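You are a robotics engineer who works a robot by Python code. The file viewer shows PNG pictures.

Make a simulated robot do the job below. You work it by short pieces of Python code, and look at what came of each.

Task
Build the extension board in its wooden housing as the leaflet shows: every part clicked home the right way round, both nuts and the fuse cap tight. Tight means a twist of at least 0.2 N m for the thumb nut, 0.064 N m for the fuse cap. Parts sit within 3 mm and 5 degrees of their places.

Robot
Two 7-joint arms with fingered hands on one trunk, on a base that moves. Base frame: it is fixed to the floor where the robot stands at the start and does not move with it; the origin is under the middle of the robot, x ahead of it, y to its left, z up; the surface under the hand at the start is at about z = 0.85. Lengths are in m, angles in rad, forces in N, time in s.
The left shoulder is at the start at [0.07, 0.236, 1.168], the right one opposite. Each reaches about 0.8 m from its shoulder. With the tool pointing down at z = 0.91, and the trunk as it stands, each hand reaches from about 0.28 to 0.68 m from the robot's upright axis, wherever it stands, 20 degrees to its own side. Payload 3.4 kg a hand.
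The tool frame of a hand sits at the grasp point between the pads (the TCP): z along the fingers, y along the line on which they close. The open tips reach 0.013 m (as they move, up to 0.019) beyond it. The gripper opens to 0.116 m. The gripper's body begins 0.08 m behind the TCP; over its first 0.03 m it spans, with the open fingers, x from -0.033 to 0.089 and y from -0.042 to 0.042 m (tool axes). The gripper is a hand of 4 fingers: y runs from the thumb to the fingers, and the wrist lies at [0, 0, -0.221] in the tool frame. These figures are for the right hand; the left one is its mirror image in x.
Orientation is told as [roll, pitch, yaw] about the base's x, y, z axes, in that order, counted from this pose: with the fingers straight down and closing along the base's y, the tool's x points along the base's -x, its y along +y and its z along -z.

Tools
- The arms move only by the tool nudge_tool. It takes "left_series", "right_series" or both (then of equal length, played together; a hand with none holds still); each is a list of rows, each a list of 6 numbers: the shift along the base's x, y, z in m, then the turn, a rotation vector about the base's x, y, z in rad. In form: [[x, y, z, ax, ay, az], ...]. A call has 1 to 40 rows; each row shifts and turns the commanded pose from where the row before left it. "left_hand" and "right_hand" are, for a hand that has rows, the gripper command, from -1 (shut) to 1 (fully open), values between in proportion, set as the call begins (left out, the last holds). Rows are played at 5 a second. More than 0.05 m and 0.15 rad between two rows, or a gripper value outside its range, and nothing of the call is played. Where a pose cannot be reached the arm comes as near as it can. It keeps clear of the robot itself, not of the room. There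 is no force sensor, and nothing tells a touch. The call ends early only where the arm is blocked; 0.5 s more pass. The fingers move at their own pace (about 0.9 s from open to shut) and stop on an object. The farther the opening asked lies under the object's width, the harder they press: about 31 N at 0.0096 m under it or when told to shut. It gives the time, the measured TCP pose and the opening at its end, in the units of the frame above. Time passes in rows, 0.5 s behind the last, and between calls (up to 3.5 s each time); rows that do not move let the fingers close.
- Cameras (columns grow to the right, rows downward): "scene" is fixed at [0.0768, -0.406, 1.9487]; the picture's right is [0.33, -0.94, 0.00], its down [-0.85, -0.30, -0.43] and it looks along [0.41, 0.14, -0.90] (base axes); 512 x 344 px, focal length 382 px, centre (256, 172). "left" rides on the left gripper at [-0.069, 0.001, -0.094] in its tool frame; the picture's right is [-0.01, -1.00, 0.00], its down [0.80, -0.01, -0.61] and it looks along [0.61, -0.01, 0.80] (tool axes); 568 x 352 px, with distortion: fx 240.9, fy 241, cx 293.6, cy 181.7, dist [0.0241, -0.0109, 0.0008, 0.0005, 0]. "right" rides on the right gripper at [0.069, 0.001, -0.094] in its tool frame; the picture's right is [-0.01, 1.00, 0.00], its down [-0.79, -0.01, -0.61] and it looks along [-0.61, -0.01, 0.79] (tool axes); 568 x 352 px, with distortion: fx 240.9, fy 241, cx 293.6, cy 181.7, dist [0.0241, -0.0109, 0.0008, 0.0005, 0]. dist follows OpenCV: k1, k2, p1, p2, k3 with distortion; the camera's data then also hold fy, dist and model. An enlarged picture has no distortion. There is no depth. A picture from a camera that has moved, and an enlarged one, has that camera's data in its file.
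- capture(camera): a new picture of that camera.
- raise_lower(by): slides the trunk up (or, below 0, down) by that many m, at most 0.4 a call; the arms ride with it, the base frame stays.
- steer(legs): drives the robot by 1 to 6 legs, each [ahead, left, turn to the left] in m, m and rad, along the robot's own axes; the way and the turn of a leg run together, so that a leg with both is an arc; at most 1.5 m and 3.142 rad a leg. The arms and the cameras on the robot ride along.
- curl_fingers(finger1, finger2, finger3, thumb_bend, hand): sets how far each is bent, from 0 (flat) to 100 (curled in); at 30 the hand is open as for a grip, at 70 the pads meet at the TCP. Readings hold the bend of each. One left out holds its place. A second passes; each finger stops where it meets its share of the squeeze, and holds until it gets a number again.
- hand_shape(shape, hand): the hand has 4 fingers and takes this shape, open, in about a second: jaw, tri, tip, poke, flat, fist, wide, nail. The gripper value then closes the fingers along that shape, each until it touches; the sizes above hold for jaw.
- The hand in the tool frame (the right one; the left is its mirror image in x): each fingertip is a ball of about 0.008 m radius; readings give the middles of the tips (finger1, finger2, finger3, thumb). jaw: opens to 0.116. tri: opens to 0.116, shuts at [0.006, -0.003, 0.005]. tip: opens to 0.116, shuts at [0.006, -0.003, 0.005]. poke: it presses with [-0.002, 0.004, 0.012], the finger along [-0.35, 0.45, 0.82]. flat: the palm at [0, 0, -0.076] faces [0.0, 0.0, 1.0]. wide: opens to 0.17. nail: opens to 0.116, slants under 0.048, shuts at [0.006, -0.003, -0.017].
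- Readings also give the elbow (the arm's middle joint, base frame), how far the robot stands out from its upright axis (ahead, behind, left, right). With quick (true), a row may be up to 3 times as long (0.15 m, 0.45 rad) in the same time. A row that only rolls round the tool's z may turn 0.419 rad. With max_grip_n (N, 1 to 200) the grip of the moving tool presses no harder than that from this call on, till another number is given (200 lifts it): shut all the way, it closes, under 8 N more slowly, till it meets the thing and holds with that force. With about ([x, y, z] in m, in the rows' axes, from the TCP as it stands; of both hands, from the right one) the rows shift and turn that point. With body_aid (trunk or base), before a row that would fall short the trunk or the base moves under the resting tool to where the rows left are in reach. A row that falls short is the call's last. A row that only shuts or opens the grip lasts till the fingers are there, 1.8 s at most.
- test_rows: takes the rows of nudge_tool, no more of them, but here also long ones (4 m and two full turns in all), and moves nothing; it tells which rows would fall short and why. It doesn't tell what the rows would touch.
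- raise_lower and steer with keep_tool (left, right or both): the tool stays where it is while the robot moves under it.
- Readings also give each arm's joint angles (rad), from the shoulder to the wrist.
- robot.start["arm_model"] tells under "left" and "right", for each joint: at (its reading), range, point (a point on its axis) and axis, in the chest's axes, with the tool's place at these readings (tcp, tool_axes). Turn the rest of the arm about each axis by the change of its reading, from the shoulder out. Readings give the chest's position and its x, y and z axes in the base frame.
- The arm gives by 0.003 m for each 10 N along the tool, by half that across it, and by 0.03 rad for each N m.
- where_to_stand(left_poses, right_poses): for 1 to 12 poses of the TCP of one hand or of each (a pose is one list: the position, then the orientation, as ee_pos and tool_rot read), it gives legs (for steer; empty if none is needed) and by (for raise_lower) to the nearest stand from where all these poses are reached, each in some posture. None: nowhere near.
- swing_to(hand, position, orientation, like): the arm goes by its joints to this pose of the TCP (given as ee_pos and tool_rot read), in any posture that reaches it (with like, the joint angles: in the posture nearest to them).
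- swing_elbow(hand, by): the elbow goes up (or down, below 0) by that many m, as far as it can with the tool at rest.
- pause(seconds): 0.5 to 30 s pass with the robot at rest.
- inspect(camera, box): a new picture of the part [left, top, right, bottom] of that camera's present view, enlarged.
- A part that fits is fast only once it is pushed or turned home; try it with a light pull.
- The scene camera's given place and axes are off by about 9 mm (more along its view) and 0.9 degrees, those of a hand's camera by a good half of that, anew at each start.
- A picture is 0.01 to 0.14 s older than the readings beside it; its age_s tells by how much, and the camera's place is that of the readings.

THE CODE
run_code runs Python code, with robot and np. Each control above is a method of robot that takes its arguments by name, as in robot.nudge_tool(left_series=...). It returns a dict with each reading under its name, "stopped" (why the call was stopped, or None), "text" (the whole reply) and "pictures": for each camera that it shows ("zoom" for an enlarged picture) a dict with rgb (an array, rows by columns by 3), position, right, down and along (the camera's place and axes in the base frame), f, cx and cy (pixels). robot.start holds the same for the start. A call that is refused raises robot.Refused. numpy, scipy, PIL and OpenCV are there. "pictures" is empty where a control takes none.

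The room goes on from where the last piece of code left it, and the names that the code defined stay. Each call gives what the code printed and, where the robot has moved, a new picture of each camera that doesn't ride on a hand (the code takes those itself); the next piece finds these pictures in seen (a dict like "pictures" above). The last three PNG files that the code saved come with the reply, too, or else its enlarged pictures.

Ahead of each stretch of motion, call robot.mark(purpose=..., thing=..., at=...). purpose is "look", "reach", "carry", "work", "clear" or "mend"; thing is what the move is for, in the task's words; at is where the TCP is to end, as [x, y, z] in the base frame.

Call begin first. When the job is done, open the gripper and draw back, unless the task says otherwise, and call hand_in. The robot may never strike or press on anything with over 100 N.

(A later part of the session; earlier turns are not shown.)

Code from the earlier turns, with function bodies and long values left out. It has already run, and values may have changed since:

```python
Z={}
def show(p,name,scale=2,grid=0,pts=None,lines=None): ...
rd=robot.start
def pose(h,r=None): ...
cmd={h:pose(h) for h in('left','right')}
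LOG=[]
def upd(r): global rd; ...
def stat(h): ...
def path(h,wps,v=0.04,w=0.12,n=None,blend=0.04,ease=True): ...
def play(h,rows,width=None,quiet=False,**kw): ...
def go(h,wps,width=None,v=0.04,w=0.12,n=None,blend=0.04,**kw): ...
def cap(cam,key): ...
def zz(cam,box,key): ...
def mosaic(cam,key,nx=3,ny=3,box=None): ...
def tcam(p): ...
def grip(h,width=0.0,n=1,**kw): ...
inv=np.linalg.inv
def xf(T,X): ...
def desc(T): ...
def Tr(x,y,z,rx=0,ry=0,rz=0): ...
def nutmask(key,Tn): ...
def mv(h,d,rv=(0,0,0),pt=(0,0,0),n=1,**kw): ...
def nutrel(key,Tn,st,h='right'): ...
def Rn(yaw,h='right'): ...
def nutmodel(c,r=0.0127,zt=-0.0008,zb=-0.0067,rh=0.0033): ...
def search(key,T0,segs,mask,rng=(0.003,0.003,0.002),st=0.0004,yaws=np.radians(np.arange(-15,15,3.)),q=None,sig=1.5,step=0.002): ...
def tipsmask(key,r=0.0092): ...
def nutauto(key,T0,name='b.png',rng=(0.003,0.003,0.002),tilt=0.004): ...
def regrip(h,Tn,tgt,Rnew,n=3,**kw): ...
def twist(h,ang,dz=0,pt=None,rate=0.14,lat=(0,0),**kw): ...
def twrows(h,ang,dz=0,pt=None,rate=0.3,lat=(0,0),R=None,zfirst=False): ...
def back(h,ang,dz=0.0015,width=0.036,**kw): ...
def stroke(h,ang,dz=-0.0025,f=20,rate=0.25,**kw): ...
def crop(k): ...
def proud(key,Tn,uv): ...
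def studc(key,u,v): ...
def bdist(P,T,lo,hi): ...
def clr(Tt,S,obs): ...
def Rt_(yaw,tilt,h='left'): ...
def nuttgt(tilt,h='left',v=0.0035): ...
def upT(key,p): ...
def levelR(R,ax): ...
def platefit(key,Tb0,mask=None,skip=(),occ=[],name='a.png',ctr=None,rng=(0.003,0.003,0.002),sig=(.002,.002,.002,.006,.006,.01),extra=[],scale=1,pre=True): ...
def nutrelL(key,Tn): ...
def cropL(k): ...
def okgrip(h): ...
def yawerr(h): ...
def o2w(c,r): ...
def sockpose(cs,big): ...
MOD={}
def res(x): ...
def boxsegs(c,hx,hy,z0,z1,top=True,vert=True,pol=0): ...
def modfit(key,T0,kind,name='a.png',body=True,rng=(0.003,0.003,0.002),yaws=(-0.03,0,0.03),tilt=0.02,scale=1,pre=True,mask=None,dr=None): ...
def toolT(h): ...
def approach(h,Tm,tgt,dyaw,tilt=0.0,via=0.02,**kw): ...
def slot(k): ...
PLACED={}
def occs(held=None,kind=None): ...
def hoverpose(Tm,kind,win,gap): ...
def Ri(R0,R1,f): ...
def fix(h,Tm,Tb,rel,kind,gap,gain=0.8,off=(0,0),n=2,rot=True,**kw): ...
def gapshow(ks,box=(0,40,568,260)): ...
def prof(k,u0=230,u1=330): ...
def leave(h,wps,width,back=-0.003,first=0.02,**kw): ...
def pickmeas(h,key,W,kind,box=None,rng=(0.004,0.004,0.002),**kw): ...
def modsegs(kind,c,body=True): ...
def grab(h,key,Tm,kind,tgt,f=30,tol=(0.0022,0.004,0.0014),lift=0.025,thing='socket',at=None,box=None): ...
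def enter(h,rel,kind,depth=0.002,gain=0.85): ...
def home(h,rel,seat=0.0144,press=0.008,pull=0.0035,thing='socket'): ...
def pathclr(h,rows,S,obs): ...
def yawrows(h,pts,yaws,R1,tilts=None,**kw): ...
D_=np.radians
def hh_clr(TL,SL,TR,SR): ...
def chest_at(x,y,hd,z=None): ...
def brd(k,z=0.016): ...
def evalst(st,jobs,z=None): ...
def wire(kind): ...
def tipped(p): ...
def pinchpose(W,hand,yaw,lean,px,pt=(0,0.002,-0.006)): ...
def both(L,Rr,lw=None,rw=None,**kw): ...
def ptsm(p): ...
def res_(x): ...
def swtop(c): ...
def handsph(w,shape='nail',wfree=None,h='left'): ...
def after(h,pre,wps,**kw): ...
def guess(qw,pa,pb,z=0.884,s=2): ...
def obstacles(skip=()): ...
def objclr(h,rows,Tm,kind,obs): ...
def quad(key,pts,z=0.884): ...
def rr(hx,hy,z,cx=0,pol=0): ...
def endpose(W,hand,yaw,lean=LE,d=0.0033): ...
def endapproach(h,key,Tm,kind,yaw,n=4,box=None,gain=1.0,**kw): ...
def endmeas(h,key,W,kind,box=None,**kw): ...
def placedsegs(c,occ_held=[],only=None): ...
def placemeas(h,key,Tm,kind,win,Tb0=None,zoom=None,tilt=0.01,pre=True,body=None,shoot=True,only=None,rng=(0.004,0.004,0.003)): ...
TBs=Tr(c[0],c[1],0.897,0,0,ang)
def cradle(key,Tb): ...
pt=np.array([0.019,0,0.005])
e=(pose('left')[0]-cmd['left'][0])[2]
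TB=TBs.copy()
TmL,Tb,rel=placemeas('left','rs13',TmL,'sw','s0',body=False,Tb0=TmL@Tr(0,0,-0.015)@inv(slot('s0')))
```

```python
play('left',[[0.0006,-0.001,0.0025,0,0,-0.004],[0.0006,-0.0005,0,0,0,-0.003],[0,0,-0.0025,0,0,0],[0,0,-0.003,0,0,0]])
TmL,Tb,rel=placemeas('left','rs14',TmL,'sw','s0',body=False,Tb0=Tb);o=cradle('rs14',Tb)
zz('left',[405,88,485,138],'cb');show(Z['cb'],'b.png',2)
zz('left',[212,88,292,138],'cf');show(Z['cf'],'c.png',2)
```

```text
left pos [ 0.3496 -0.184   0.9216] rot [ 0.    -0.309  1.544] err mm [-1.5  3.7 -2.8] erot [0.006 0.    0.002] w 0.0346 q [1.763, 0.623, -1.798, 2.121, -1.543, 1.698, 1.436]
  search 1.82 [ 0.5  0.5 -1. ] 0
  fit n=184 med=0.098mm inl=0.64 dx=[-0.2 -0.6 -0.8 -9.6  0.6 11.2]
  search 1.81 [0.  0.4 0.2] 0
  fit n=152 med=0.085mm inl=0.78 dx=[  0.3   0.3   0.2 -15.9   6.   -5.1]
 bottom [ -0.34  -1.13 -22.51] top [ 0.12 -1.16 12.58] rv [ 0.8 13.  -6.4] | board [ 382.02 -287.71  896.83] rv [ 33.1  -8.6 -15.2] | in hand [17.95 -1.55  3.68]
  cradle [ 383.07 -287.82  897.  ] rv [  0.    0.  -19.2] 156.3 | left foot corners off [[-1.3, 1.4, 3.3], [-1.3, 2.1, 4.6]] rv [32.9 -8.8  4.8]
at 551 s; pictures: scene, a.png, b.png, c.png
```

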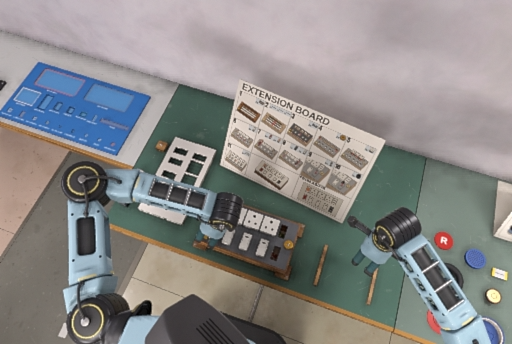

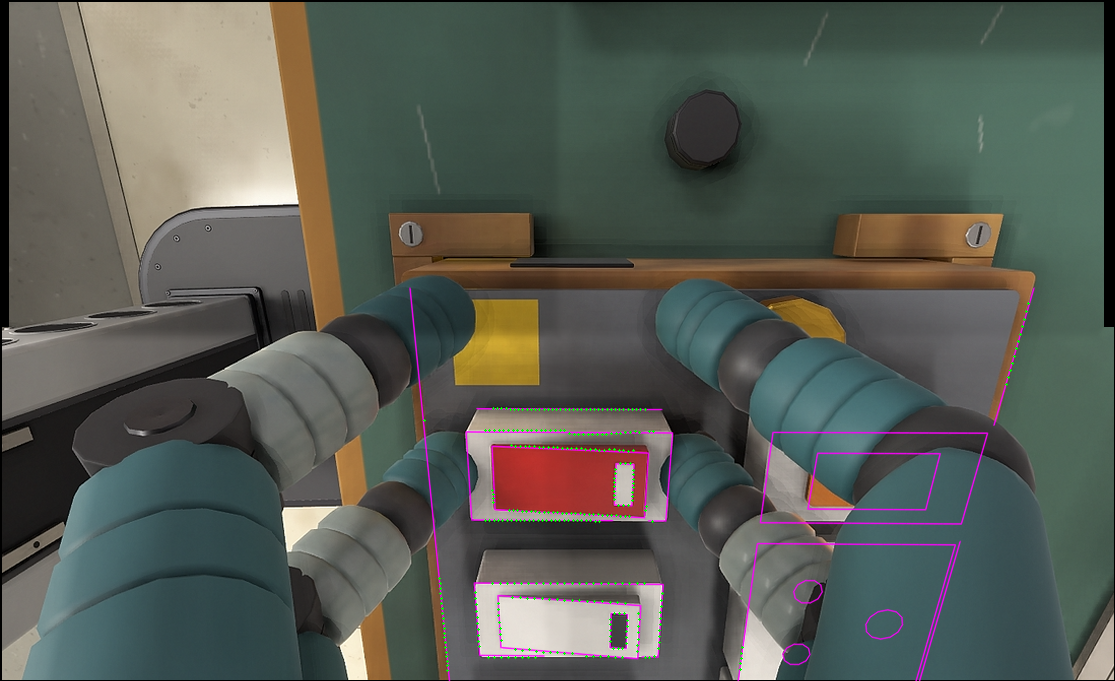

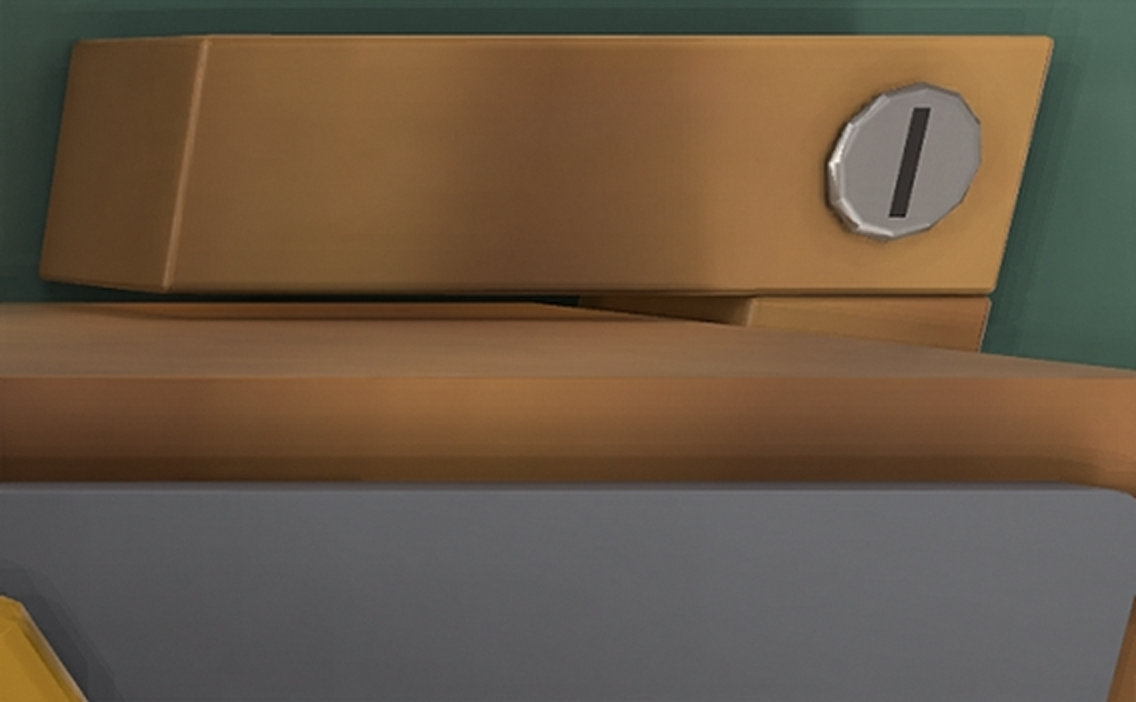

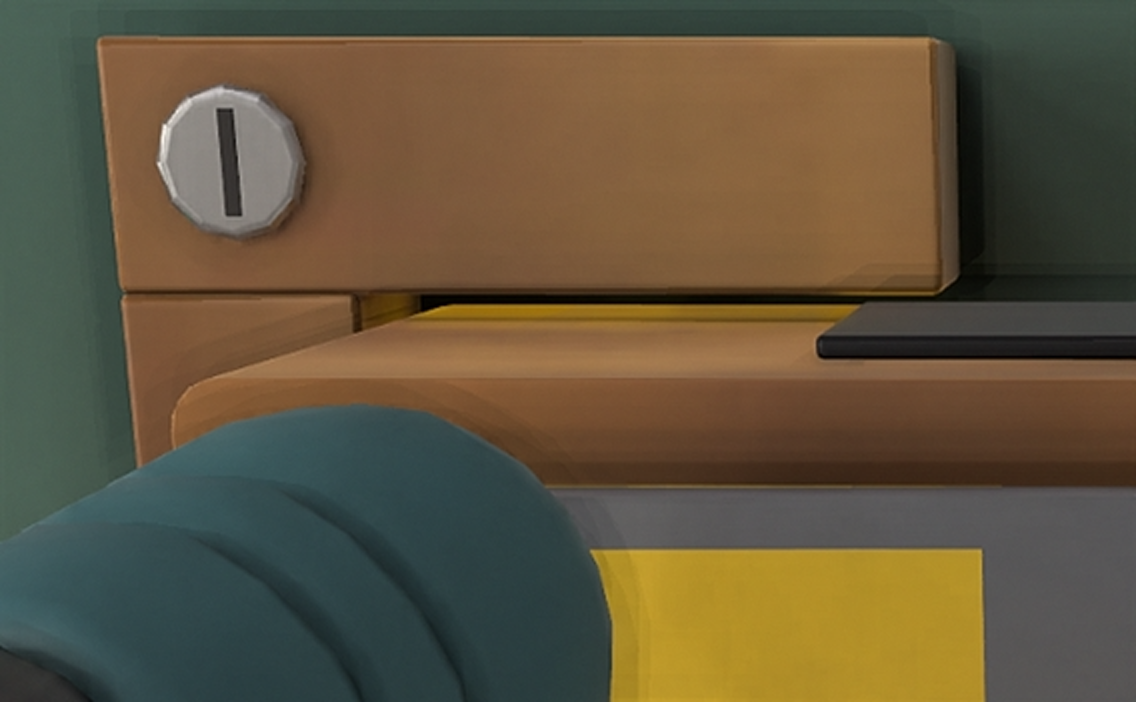

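```python
mv('left',[0,0.0025,-0.0048],[-0.008,0,0],pt,n=3)
P=pose('left')[0];robot.mark(purpose='clear',thing='red switch',at=[float(P[0]),float(P[1]),float(P[2]+0.025)])
grip('left',0.050);print(rd['left_fingertips'])
play('left',[[0,0,.003,0,0,0],[0,0,.008,0,0,0],[0,0.004,.014,0,0,0]])
PLACED['s0']=('sw',slot('s0')@Tr(0,0,0.015));MOD.pop('red')
def boardfit(h,key,zoom=None,ctr=(0,0,0),rng=(0.004,0.004,0.003),shoot=True,name='a.png',Tb0=None):
    if shoot: mosaic(h,key,2,2,zoom or [60,0,520,285])
    Tt=toolT(h);q=tcam(Z[key]);Tb0=inv(Tt)@TB if Tb0 is None else Tb0
    Tb=platefit(key,Tb0,None,skip=tuple(PLACED),occ=occs(),name=name,ctr=ctr,rng=rng,extra=placedsegs(xf(inv(Tb0),q['position'])));print('  board',desc(Tt@Tb));return Tb
Tb=boardfit('left','bd0',ctr=slot('s0')[:3,3]);o=cradle('bd0',Tb)
for k in('s0','s1'):
    Tn=modfit('bd0',Tb@PLACED[k][1],'sw',name=None,body=False,tilt=0.003,rng=(0.001,0.001,0.001),yaws=(0,));print(k,desc(inv(Tb@slot(k))@Tn))
```

```text
left pos [ 0.3496 -0.1833  0.9193] rot [-0.003 -0.302  1.546] err mm [-1.5  1.8 -0.1] erot [ 0.007 -0.002  0.003] w 0.0346 q [1.758, 0.634, -1.801, 2.121, -1.552, 1.689, 1.428]
left pos [ 0.3518 -0.1819  0.9168] rot [-0.001 -0.302  1.546] err mm [ 0.7  3.2 -2.6] erot [ 0.007 -0.     0.003] w 0.0472 q [1.756, 0.634, -1.803, 2.119, -1.553, 1.688, 1.428]
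[[-0.019, 0.0323, 0.005], [0.0191, 0.0283, 0.0038], [0.0192, -0.0286, 0.0042], [-0.0187, -0.0328, 0.0046]]
left pos [ 0.3533 -0.1782  0.9428] rot [-0.004 -0.294  1.537] err mm [ 2.2  2.9 -1.6] erot [-0.001 -0.003 -0.006] w 0.0472 q [1.796, 0.665, -1.758, 2.131, -1.501, 1.724, 1.396]
  search 1.51 [ 0.   0.4 -1. ] 0
  fit n=215 med=0.063mm inl=0.83 dx=[-0.1  0.3  0.1 -1.  -2.7 -0. ]
  board [ 382.62 -287.68  896.3 ] rv [ -1.   -2.7 -20.5]
  cradle [ 382.47 -288.06  897.  ] rv [  0.    0.  -21.2] 156.5 | left foot corners off [[-0.7, -0.2, -1.0], [-0.7, -0.0, -0.6]] rv [-1.4 -2.8  1.1]
  search 0.9 [1. 0. 1.] 0
  fit n=106 med=0.069mm inl=0.60 dx=[  0.7   0.1   1.1   4.7   0.2 -18.1]
s0 [ 1.65  0.13 17.12] rv [  4.7   0.2 -18.1]
  search 1.78 [ 0.  -0.5 -0.5] 0
  fit n=219 med=0.045mm inl=0.87 dx=[-0.1  0.7  0.7  0.1 -1.8  5.9]
s1 [-0.05  0.18 15.24] rv [ 0.1 -1.8  5.9]
at 554 s; pictures: scene, a.png
```

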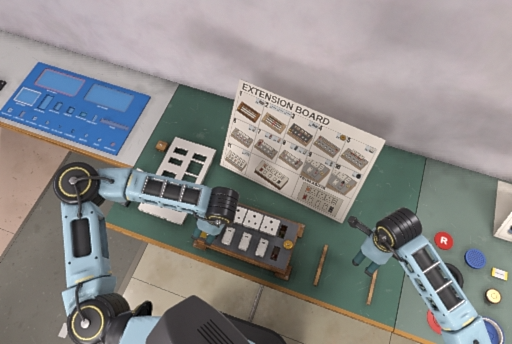

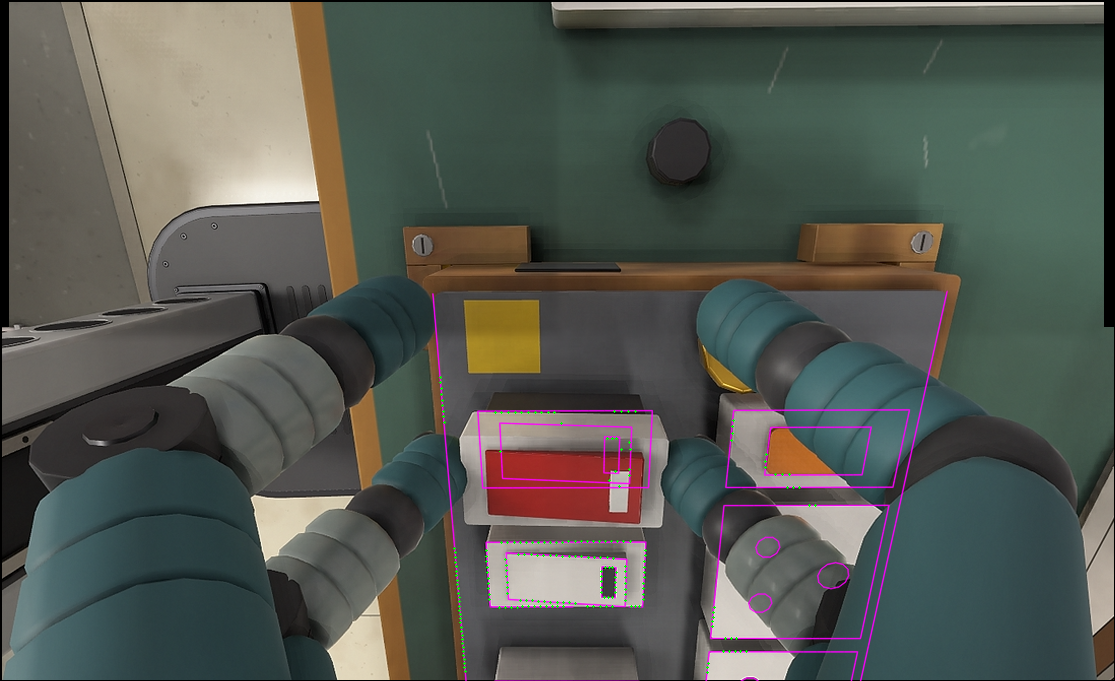

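```python
print(rd['left_bend'],rd['left_fingertips'],rd['left_width'])
for L in LOG[-75:]:
    if 503<L['time']<526: print(L['time'],L['right_width'],L['right_bend'],L['right_fingertips'],L['right_ee_pos'])
PLACED.pop('s0');TB=toolT('left')@Tb;TB=Tr(0.3826,-0.2879,0.8966,0,0,-0.0208);PLATE={'plate':(TB,(-0.07,-0.13,-0.05),(0.07,0.13,0))}
TmL=endmeas('left','rs15',toolT('left')@TmL,'sw',box=[175,130,415,279],name='b.png',tilt=0.05)
TmL,Tb,rel=placemeas('left','bd0',TmL,'sw','s0',shoot=False)
```

```text
[53.0, 56.0, 56.0, 53.0] [[-0.019, 0.0323, 0.005], [0.0191, 0.0283, 0.0038], [0.0192, -0.0286, 0.0042], [-0.0187, -0.0328, 0.0046]] 0.0472
504.7 0.0574 [50.0, 50.0, 50.0, 50.0] [[0.0185, 0.0367, 0.0057], [-0.019, 0.0373, 0.0049], [-0.0187, -0.0367, 0.0052], [0.0183, -0.0366, 0.0044]] [0.3197, -0.0409, 0.9169]
506.0 0.0574 [50.0, 50.0, 50.0, 50.0] [[0.0185, 0.0367, 0.0057], [-0.019, 0.0373, 0.0049], [-0.0187, -0.0367, 0.0052], [0.0183, -0.0366, 0.0044]] [0.3184, -0.0387, 0.8925]
506.8 0.0503 [53.0, 53.0, 53.0, 52.0] [[0.0185, 0.033, 0.0049], [-0.0188, 0.0319, 0.0034], [-0.019, -0.0316, 0.0044], [0.0185, -0.0328, 0.004]] [0.3201, -0.0376, 0.8913]
508.3 0.0342 [59.0, 56.0, 56.0, 59.0] [[0.0192, 0.0249, 0.0046], [-0.019, 0.0286, 0.0043], [-0.0187, -0.0295, 0.0061], [0.0171, -0.0245, 0.0047]] [0.3198, -0.0387, 0.8922]
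509.6 0.0349 [59.0, 56.0, 56.0, 59.0] [[0.0192, 0.0251, 0.0049], [-0.0188, 0.028, 0.0065], [-0.0192, -0.0278, 0.005], [0.0171, -0.0245, 0.0047]] [0.3207, -0.039, 0.9209]
514.0 0.0348 [58.0, 57.0, 57.0, 59.0] [[0.0192, 0.0251, 0.0049], [-0.0192, 0.0274, 0.0047], [-0.0193, -0.0278, 0.0047], [0.0171, -0.0245, 0.0047]] [0.4178, -0.1844, 0.9427]
515.3 0.0343 [58.0, 57.0, 57.0, 59.0] [[0.0192, 0.0251, 0.0049], [-0.0192, 0.0274, 0.0047], [-0.0193, -0.0278, 0.0047], [0.0171, -0.0245, 0.0047]] [0.4185, -0.1842, 0.9366]
517.3 0.0344 [58.0, 57.0, 57.0, 59.0] [[0.0192, 0.0251, 0.0049], [-0.0192, 0.0274, 0.0047], [-0.0193, -0.0278, 0.0047], [0.0171, -0.0245, 0.0047]] [0.4174, -0.1855, 0.9177]
518.3 0.0342 [58.0, 57.0, 57.0, 59.0] [[0.0192, 0.0251, 0.0049], [-0.0192, 0.0274, 0.0047], [-0.0193, -0.0278, 0.0047], [0.0171, -0.0245, 0.0047]] [0.4168, -0.1849, 0.9197]
521.2 0.0531 [52.0, 52.0, 52.0, 51.0] [[0.0188, 0.0358, 0.0054], [-0.0186, 0.0342, 0.0043], [-0.019, -0.0347, 0.0033], [0.018, -0.0354, 0.0056]] [0.3855, -0.2358, 0.9815]
524.2 0.0531 [52.0, 52.0, 52.0, 51.0] [[0.0188, 0.0358, 0.0054], [-0.0186, 0.0342, 0.0043], [-0.019, -0.0347, 0.0033], [0.018, -0.0354, 0.0056]] [0.4015, -0.6069, 0.9809]
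  search 1.77 [-1.  -0.5  1.5] 0
  fit n=252 med=0.057mm inl=0.94 dx=[ -0.3   0.2   0.6   5.  -13.9  -5.6]
 in tool [17.66 -0.3   1.56] world [ 351.34 -195.42  936.34] rv [ 23.4 -12.2 -36.1]
  pinch in module [ 0.1  0.9 -4.6] [[-0.019, 0.0323, 0.005], [0.0191, 0.0283, 0.0038], [0.0192, -0.0286, 0.0042], [-0.0187, -0.0328, 0.0046]]
  search 1.78 [0. 0. 0.] 0
  fit n=252 med=0.057mm inl=0.91 dx=[ 0.   0.1  0.1 -1.6  0.2 -0.3]
  search 1.87 [ 0.   0.4 -0.2] 0
  fit n=148 med=0.045mm inl=0.93 dx=[-0.   0.   0.1  2.7 -3.1  0.5]
 bottom [0.19 3.26 4.87] top [-0.12  2.59 39.96] rv [ 19.2  -8.6 -16.1] | board [ 382.64 -287.46  896.39] rv [  2.6  -3.1 -20.3] | in hand [17.52 -0.32  1.45]
at 554 s; pictures: b.png, a.png
```

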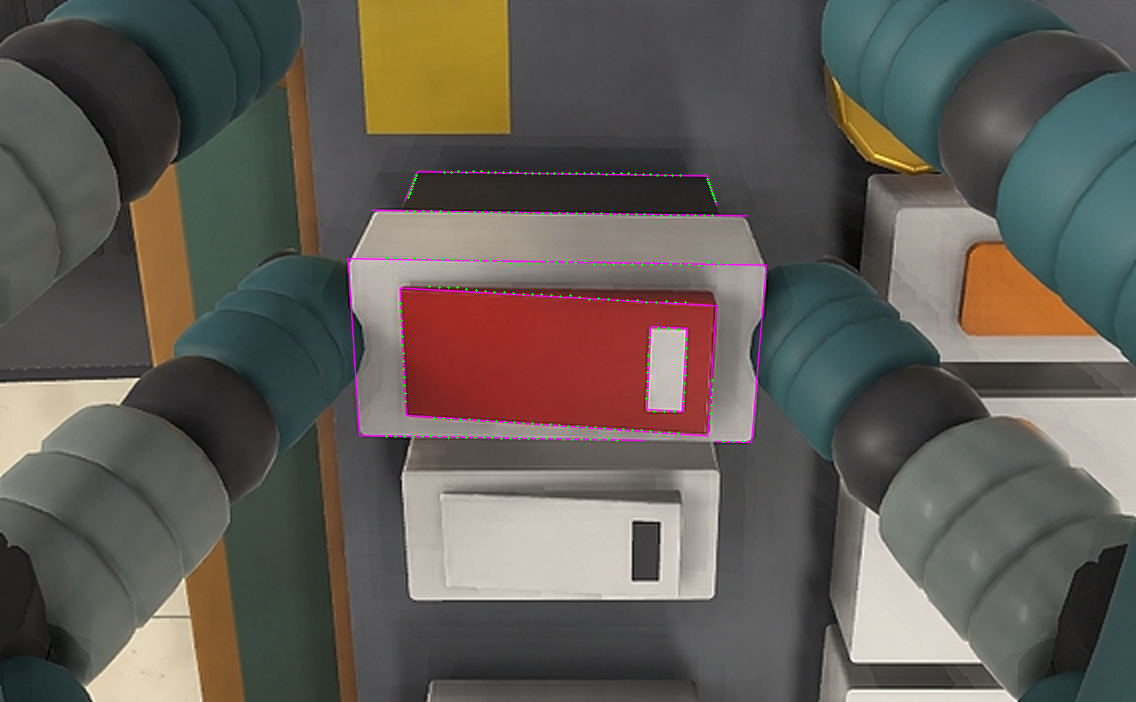

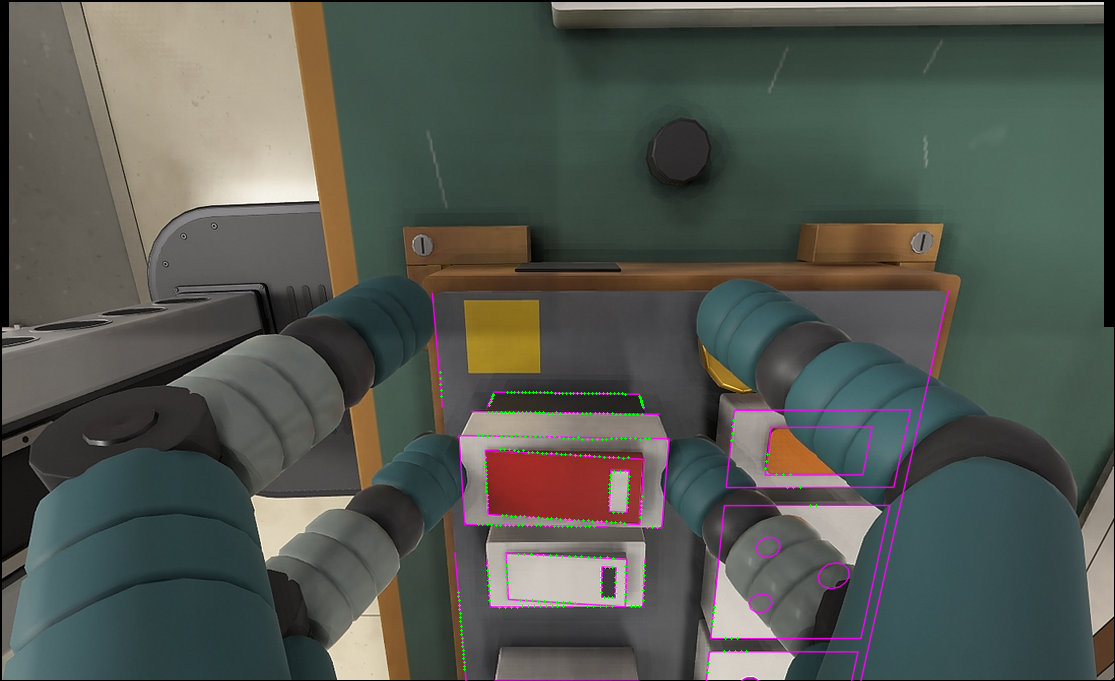

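```python
robot.mark(purpose='mend',thing='red switch',at=[0.3515,-0.181,0.919])
fix('left',TmL,Tb,rel,'sw',0.0025,gain=0.85,width=0.034)
TmL,Tb,rel=placemeas('left','rs16',TmL,'sw','s0')
```

```text
fix [-0.22 -2.77 -2.37] [-19.    9.   16.1]
left pos [ 0.3517 -0.1814  0.9414] rot [ 0.011 -0.275  1.553] err mm [ 0.7  1.7 -0.4] erot [-0.     0.003 -0.002] w 0.0312 q [1.787, 0.665, -1.752, 2.119, -1.487, 1.716, 1.401]
  search 1.83 [0.  0.5 0. ] 0
  fit n=187 med=0.057mm inl=0.90 dx=[ 0.1 -0.4 -0.7 14.8  7.8  2.1]
  search 1.86 [ 0.   0.4 -0.2] 0
  fit n=129 med=0.039mm inl=0.93 dx=[ 0.1  0.   0.2  1.2 -2.8  2.6]
 bottom [-0.93  0.38  2.68] top [-0.45 -0.21 37.77] rv [16.8 13.8  4.3] | board [ 382.98 -287.41  896.57] rv [  1.1  -2.8 -18.2] | in hand [17.57 -0.38  2.15]
at 556 s; pictures: scene, a.png
```

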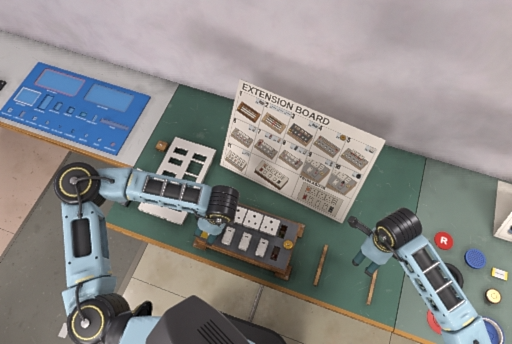

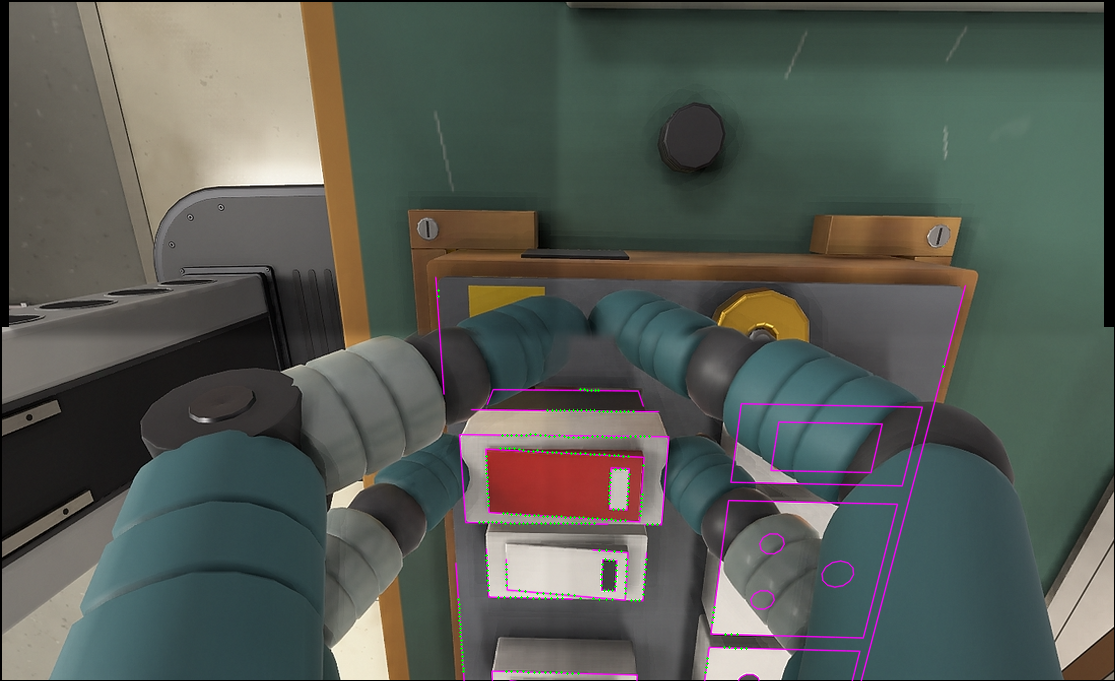

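```python
upd(robot.pause(seconds=0.5));print(rd['left_bend'],rd['left_fingertips'],rd['left_width'])
TmL=endmeas('left','rs17',toolT('left')@TmL,'sw',box=[175,130,415,279],name='b.png',tilt=0.03)
TmL,Tb,rel=placemeas('left','rs18',TmL,'sw','s0')
```

```text
[59.0, 56.0, 56.0, 58.0] [[-0.0187, 0.0248, 0.0044], [0.0189, 0.0292, 0.0065], [0.0188, -0.0283, 0.0063], [-0.0194, -0.0248, 0.0041]] 0.0358
  search 1.82 [ 0.   0.5 -1. ] 0
  fit n=253 med=0.046mm inl=0.86 dx=[-0.2 -0.3 -0.3  1.8 -7.7 -0.7]
 in tool [17.67 -0.15  3.47] world [ 350.94 -197.82  933.09] rv [ 19.7   2.9 -14.7]
  pinch in module [ 0.2  0.4 -2.7] [[-0.0187, 0.0248, 0.0044], [0.0189, 0.0292, 0.0065], [0.0188, -0.0283, 0.0063], [-0.0194, -0.0248, 0.0041]]
  search 1.85 [0.  0.5 1. ] 0
  fit n=252 med=0.048mm inl=0.87 dx=[ 0.  -0.5 -1.   2.6 -0.6  0.2]
  search 1.86 [0.  0.8 0.2] 0
  fit n=134 med=0.038mm inl=0.94 dx=[ 0.1 -0.3 -0.1  2.9 -3.   2.6]
 bottom [-0.85  0.63  1.26] top [-0.66 -0.05 36.35] rv [19.5  5.5  3.6] | board [ 382.99 -287.28  896.58] rv [  2.8  -3.  -18.2] | in hand [17.7  -0.16  3.48]
at 556 s; pictures: scene, b.png, a.png
```

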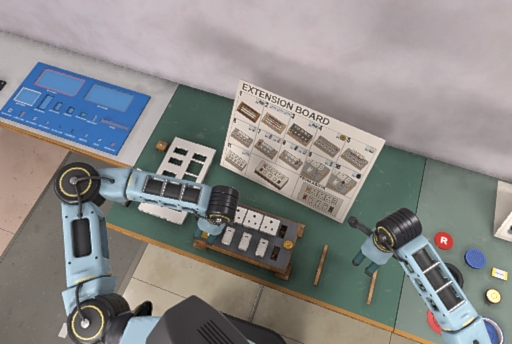

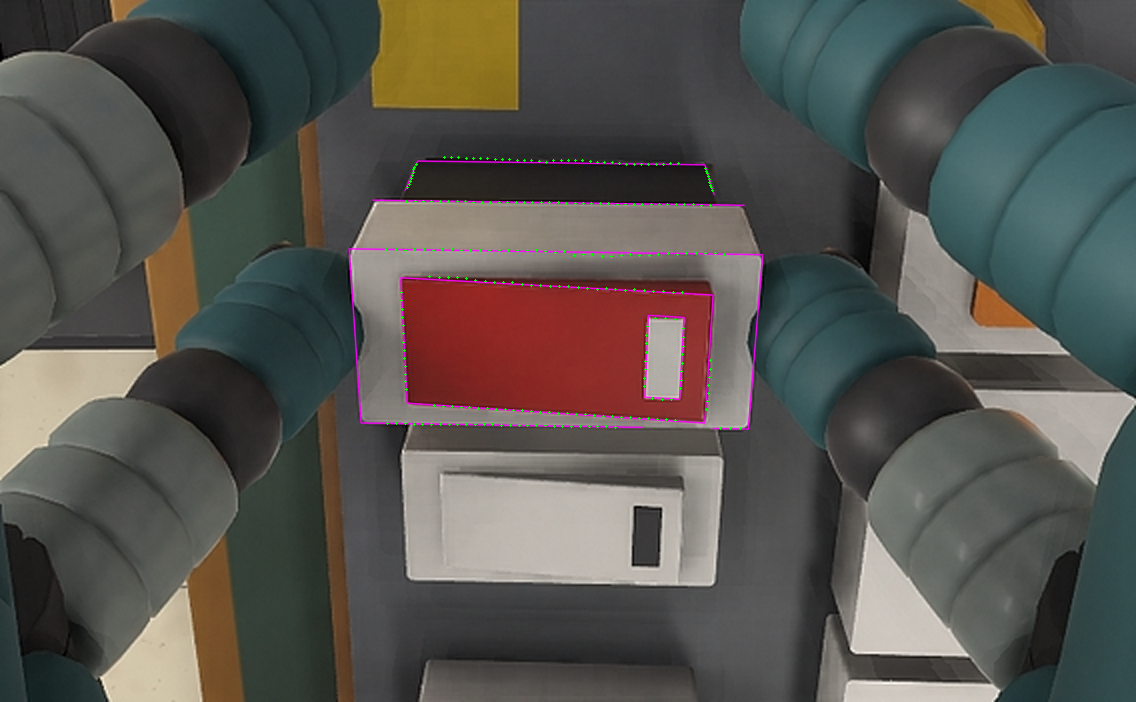

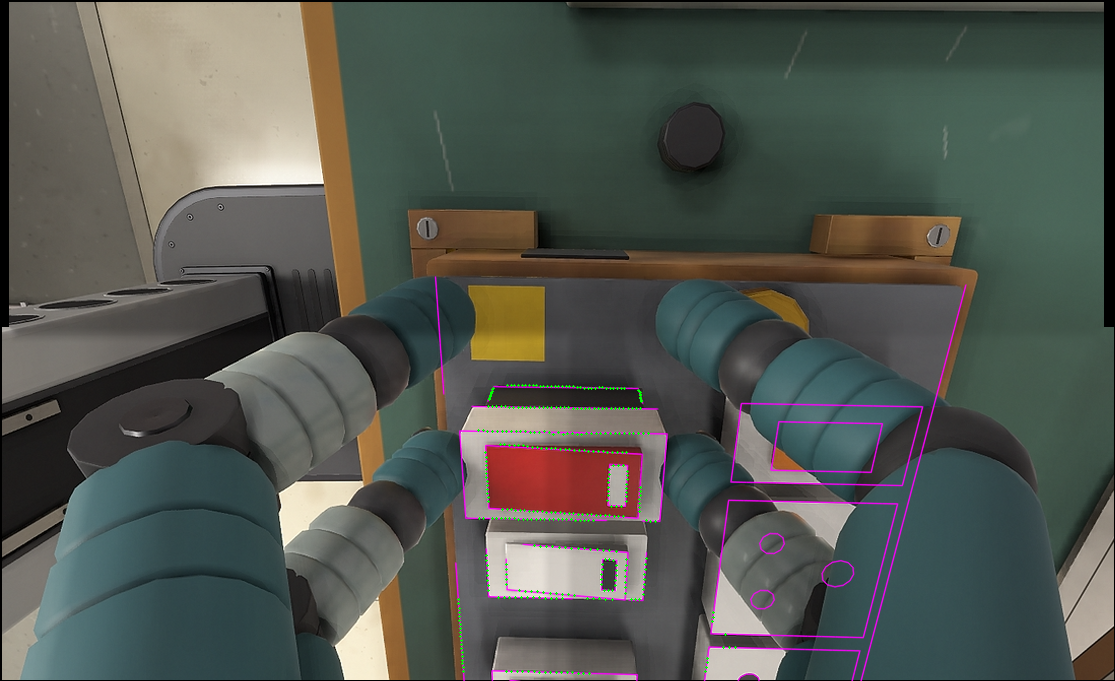

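```python
mv('left',TB[:3,:3]@np.array([0.0007,-0.0005,0]),[-0.012,0,0],xf(TmL,np.array([0,0,-0.035])),quiet=True)
play('left',[[0,0,-0.0018,0,0,0],[0,0,-0.0025,0,0,0]])
TmL,Tb,rel=placemeas('left','rs19',TmL,'sw','s0',body=False)
if rel[2,3]<0.0335:
    home('left',rel,seat=0.0150,pull=0.002,thing='red switch')
    TmL,Tb,rel=placemeas('left','rs20',TmL,'sw','s0',body=False);o=cradle('rs20',Tb)
```

```text
left pos [ 0.3514 -0.1806  0.936 ] rot [ 0.006 -0.264  1.556] err mm [-0.3  2.5 -1.3] erot [ 0.001 -0.002 -0.001] w 0.0362 q [1.794, 0.674, -1.775, 2.126, -1.496, 1.686, 1.4]
  search 1.84 [ 0.  -0.5 -0.5] 0
  fit n=199 med=0.054mm inl=0.91 dx=[ 0.2  0.4  1.2 -7.8  1.3  3.8]
  search 1.87 [-0.4  0.4 -0.2] 0
  fit n=134 med=0.049mm inl=0.96 dx=[ 0.2  0.3 -0.5  1.8 -3.  -3.3]
 bottom [ 0.11  0.17 -2.37] top [ 0.22  0.08 32.73] rv [2.7 3.1 6.7] | board [ 382.86 -287.02  895.88] rv [  1.8  -3.  -16.1] | in hand [17.64 -0.34  2.81]
left pos [ 0.3508 -0.1817  0.9171] rot [ 0.004 -0.257  1.555] err mm [-0.9  1.4  5.5] erot [-0.006 -0.004 -0.002] w 0.036 q [1.754, 0.67, -1.803, 2.122, -1.548, 1.649, 1.403]
left pos [ 0.3512 -0.1818  0.9194] rot [ 0.005 -0.264  1.554] err mm [-0.5  1.3 -2.2] erot [ 0.001 -0.003 -0.003] w 0.0348 q [1.761, 0.668, -1.798, 2.126, -1.539, 1.662, 1.408]
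 give [-1.3  5.5 -2.2] rose 2.3
  search 1.88 [ 0.  0. -1.] 0
  fit n=190 med=0.027mm inl=0.93 dx=[ 0.2  0.   0.4 -5.7  0.2 -6.7]
  search 1.86 [ 0.  -0.8 -1. ] 0
  fit n=151 med=0.039mm inl=0.95 dx=[-0.4  0.6  0.7 -0.7 -4.5 12.2]
 bottom [  0.07  -0.23 -20.4 ] top [ 0.22 -0.18 14.7 ] rv [-1.4  4.2 -2.2] | board [ 382.61 -288.    896.48] rv [ -0.8  -4.5 -16.6] | in hand [17.78 -0.52  3.42]
  cradle [ 382.99 -288.49  897.  ] rv [  0.    0.  -20.5] 155.9 | left foot corners off [[-0.8, -0.1, -1.2], [-0.8, 0.4, -0.6]] rv [-1.1 -3.8  4. ]
at 561 s; pictures: scene, a.png
```

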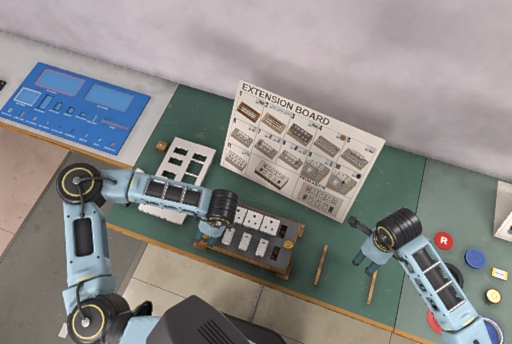

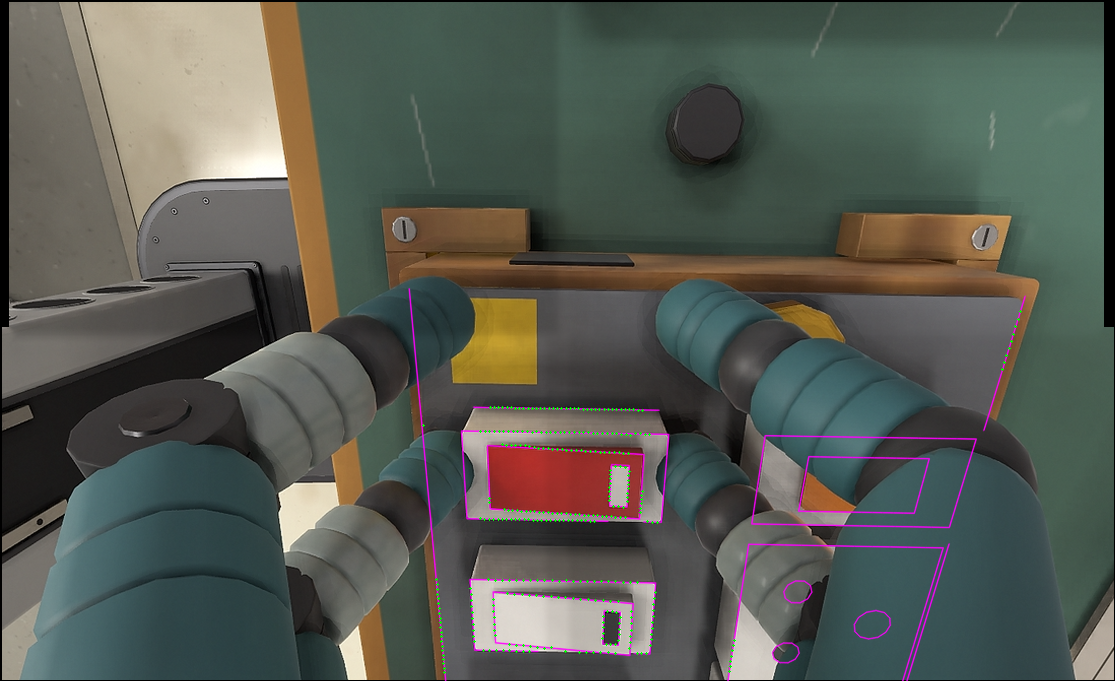

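```python
P=pose('left')[0];robot.mark(purpose='clear',thing='red switch',at=[float(P[0]),float(P[1]),float(P[2]+0.025)])
play('left',[[0,0,-0.0012,0,0,0]],quiet=True)
upd(robot.curl_fingers(finger1=52.5,finger2=52.5,finger3=52.5,thumb_bend=52.5,hand='left'));print(rd['left_bend'],rd['left_fingertips']);stat('left')
f=np.array(rd['left_fingertips'])
if f[1,1]-f[2,1]>0.0625:
    play('left',[[0,0,.003,0,0,0],[0,0,.008,0,0,0],[0,0.004,.014,0,0,0]])
    PLACED['s0']=('sw',slot('s0')@Tr(0,0,0.015))
    Tb=boardfit('left','bd1',ctr=slot('s0')[:3,3]);o=cradle('bd1',Tb)
    for k in('s0','s1','b0'):
        Tn=modfit('bd1',Tb@PLACED[k][1],PLACED[k][0],name=None,body=False,tilt=0.003,rng=(0.001,0.001,0.001),yaws=(0,));print(k,desc(inv(Tb@slot(k))@Tn))
```

```text
[53.0, 52.0, 53.0, 52.0] [[-0.0186, 0.0333, 0.0037], [0.0187, 0.0348, 0.0045], [0.0192, -0.0325, 0.0062], [-0.0189, -0.0338, 0.0041]]
left pos [ 0.3521 -0.1819  0.9183] rot [ 0.005 -0.262  1.554] err mm [ 0.4  1.2 -2.1] erot [-0.001 -0.003 -0.003] w 0.0521 q [1.759, 0.668, -1.799, 2.122, -1.541, 1.66, 1.405]
left pos [ 0.3509 -0.1789  0.945 ] rot [ 0.007 -0.263  1.555] err mm [-0.8  0.2 -0.4] erot [-0.    -0.001 -0.001] w 0.0524 q [1.799, 0.689, -1.756, 2.131, -1.485, 1.705, 1.389]
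  search 1.91 [-0.4 -0.8  0.6] 0
  fit n=354 med=0.039mm inl=0.92 dx=[ 0.2 -0.  -0.1  1.3 -2.9  1.6]
  board [ 382.55 -288.65  897.07] rv [  1.3  -3.  -19.2]
  cradle [ 383.3 -289.   897. ] rv [  0.    0.  -19.8] 156.6 | left foot corners off [[-0.6, 0.1, -0.3], [-0.6, 0.3, 0.2]] rv [ 0.8 -3.2  0.9]
  search 1.88 [-0.5  0.5  1. ] 0
  fit n=251 med=0.029mm inl=0.90 dx=[ 0.5 -0.5 -1.  -5.2  1.2  0.5]
s0 [ 0.    0.   15.02] rv [-5.2  1.2  0.5]
  search 1.87 [0.  0.5 1. ] 0
  fit n=235 med=0.050mm inl=0.97 dx=[-0.1 -0.6 -1.1 -4.8 -1.2  5.3]
s1 [-0.08 -0.1  14.93] rv [-4.8 -1.2  5.3]
  search 1.8 [ 0. -1. -1.] 0
  fit n=47 med=0.060mm inl=0.96 dx=[  0.8  -0.5  -2.   -0.8  -1.8 -14.8]
b0 [ 0.84 -1.49 12.03] rv [ -0.8  -1.8 -14.8]
at 565 s; pictures: scene, a.png
```

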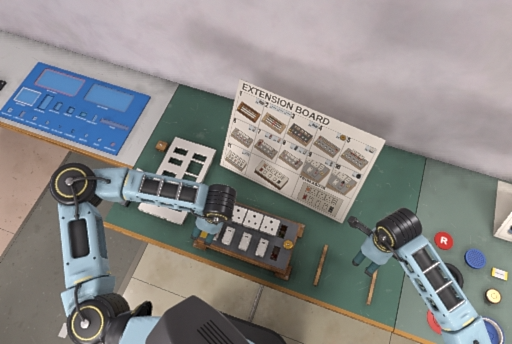

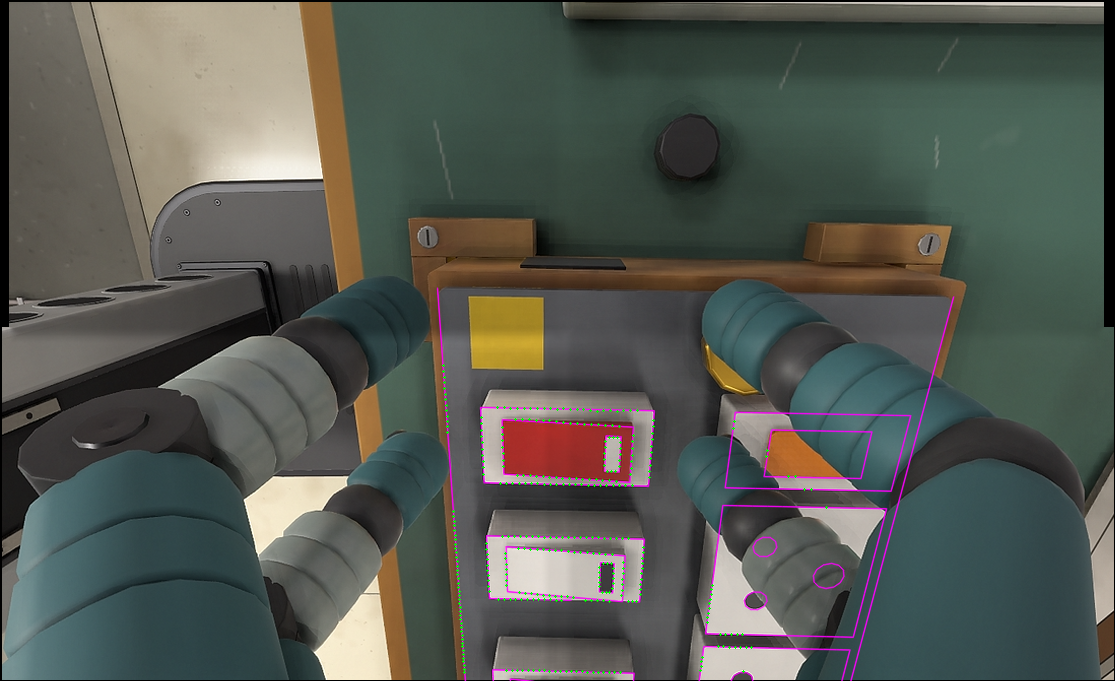

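```python
Tu=endpose(MOD['usb'],'left',np.pi/2-0.12)
robot.mark(purpose='reach',thing='USB part',at=[float(x) for x in Tu[:3,3]])
go('left',[((0.41,-0.135,0.955),Rt_(D_(88),D_(-17),'left'))],width=0.057,v=0.03)
Tb=boardfit('left','bd2',ctr=slot('b0')[:3,3],zoom=[130,90,450,290])
zz('left',[225,165,365,252],'lz');
for k,key in(('b0','lz'),('b0','bd2'),('b1','bd2')):
    Tn=modfit(key,Tb@PLACED[k][1],PLACED[k][0],name='b.png' if key=='lz' else None,scale=2 if key=='lz' else 1,body=False,tilt=0.003,rng=(0.001,0.001,0.002),yaws=(0,));print(k,desc(inv(Tb@slot(k))@Tn))
```

```text
left pos [ 0.4094 -0.1332  0.9542] rot [-0.001 -0.291  1.537] err mm [-0.6  1.8 -0.8] erot [-0.006 -0.001  0.001] w 0.0566 q [1.81, 0.75, -1.773, 1.96, -1.55, 1.733, 1.136]
  search 1.95 [-0.4  1.2  0.6] 0
  fit n=315 med=0.035mm inl=0.90 dx=[ 0.  -0.2  0.2  4.  -1.4 -1.7]
  board [ 382.1  -286.84  896.99] rv [  3.9  -1.5 -22.5]
  search 1.87 [ 0. -1. -1.] 0
  fit n=138 med=0.064mm inl=0.81 dx=[ 0.1  0.7  0.8 -6.9 -0.1 -0.8]
b0 [ 0.06 -0.29 14.78] rv [-6.9 -0.1 -0.8]
  search 1.91 [ 0.  -0.5 -0.5] 0
  fit n=210 med=0.040mm inl=0.86 dx=[ 0.   0.1  0.  -4.3 -0.8 -0.9]
b0 [ 0.03 -0.38 14.55] rv [-4.3 -0.8 -0.9]
  search 1.58 [0.  0.  0.5] 0
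  fit n=107 med=0.012mm inl=0.93 dx=[ 0.  -0.2 -0.7  1.1 -0.2  1.1]
b1 [ 0.05 -0.16 14.8 ] rv [ 1.1 -0.2  1.1]
at 566 s; pictures: scene, a.png, b.png
```

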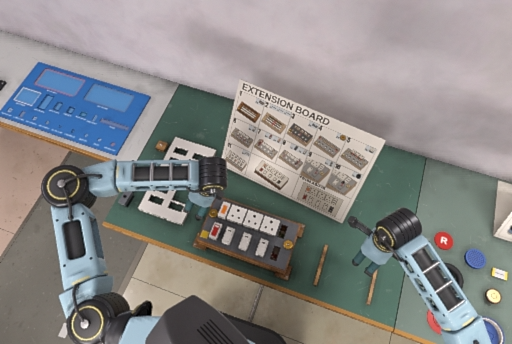

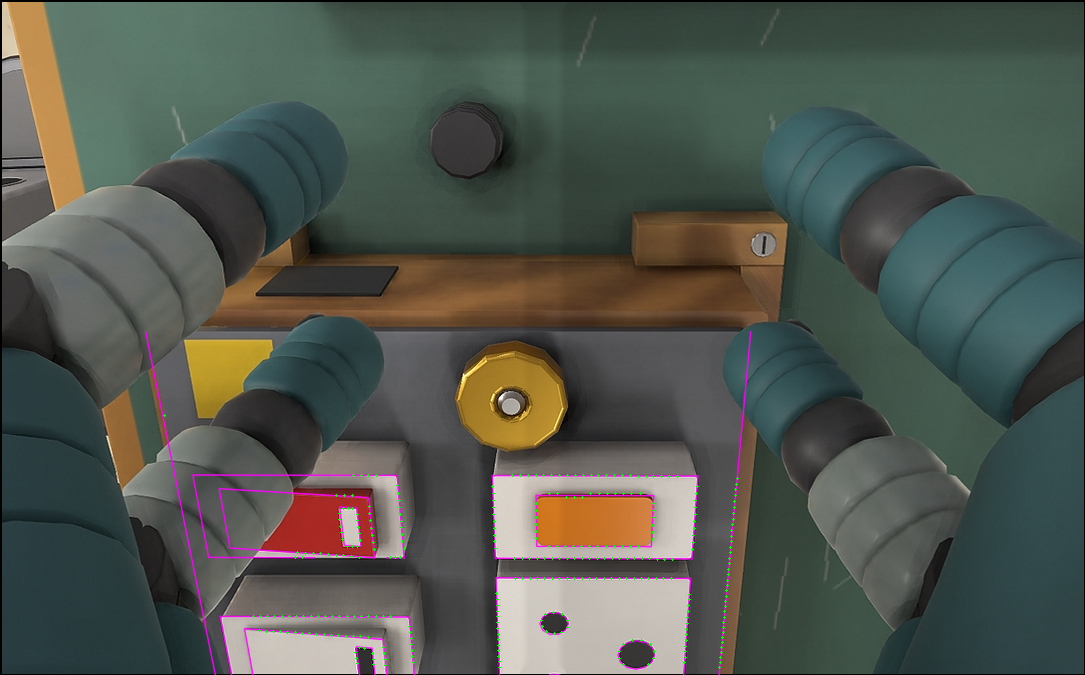

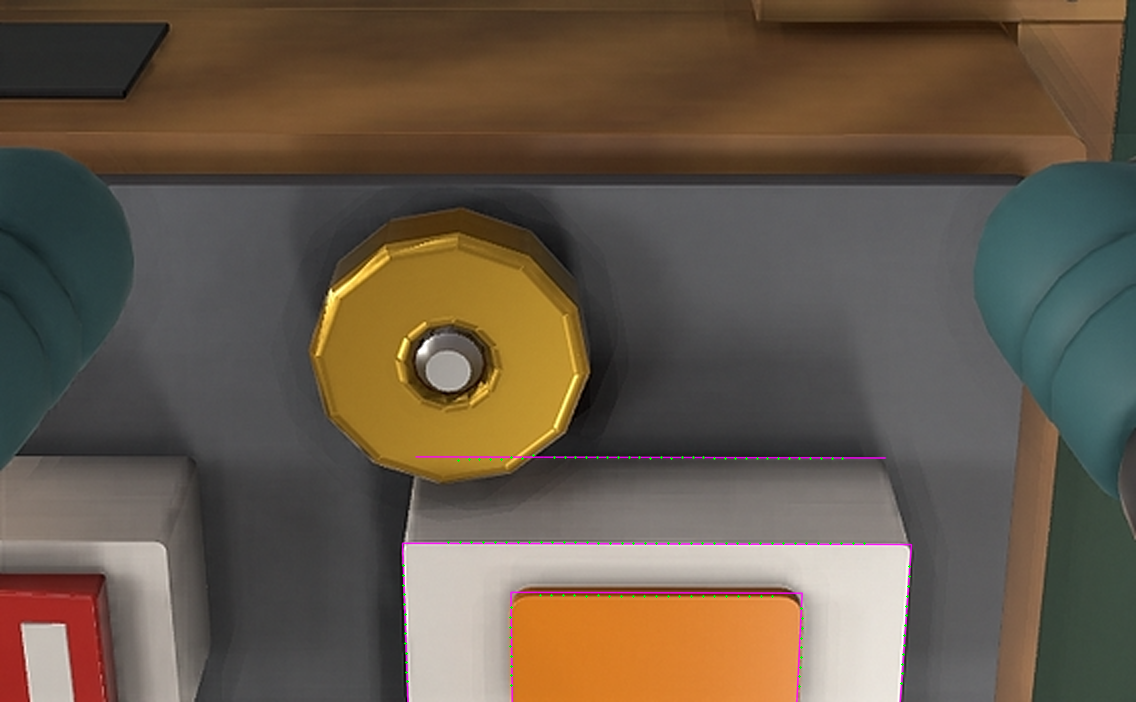

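```python
rows=path('left',[(Tu[:3,3]+[-0.003,-0.03,0.045],Tu[:3,:3]),(Tu[:3,3]+[0,0,0.026],Tu[:3,:3])],v=0.04,blend=0.025)
print(len(rows),pathclr('left',rows,handsph(0.057,'jaw'),obstacles()),{k:v for k,v in clr(Tu,handsph(0.057,'jaw'),obstacles()).items() if v<20})
play('left',rows)
TmL=pickmeas('left','u0',MOD['usb'],'usb');MOD['usb']=toolT('left')@TmL
cap('left','u1');show(Z['u1'],'b.png',2)
```

```text
9 {'usb': 17.4, 'hold': 18.6} {'usb': 5.2, 'hold': 4.1, 'hold_top': 12.7}
left pos [0.4451 0.1164 0.9174] rot [ 0.002 -0.317  1.449] err mm [ 1.3  1.7 -0.8] erot [ 0.003  0.002 -0.001] w 0.0566 q [1.852, 1.269, -1.946, 1.763, -1.806, 1.56, 0.36]
  search 1.87 [ 0.5  2.  -0.5] 0
  fit n=259 med=0.035mm inl=0.92 dx=[-0.  -0.2 -0.4  2.8 -2.6 -7.9]
 in tool [24.78 -0.84 26.91] world [443.04 101.36 883.15] rv [   2.7   -2.8 -126.3]
at 569 s; pictures: scene, a.png, b.png
```

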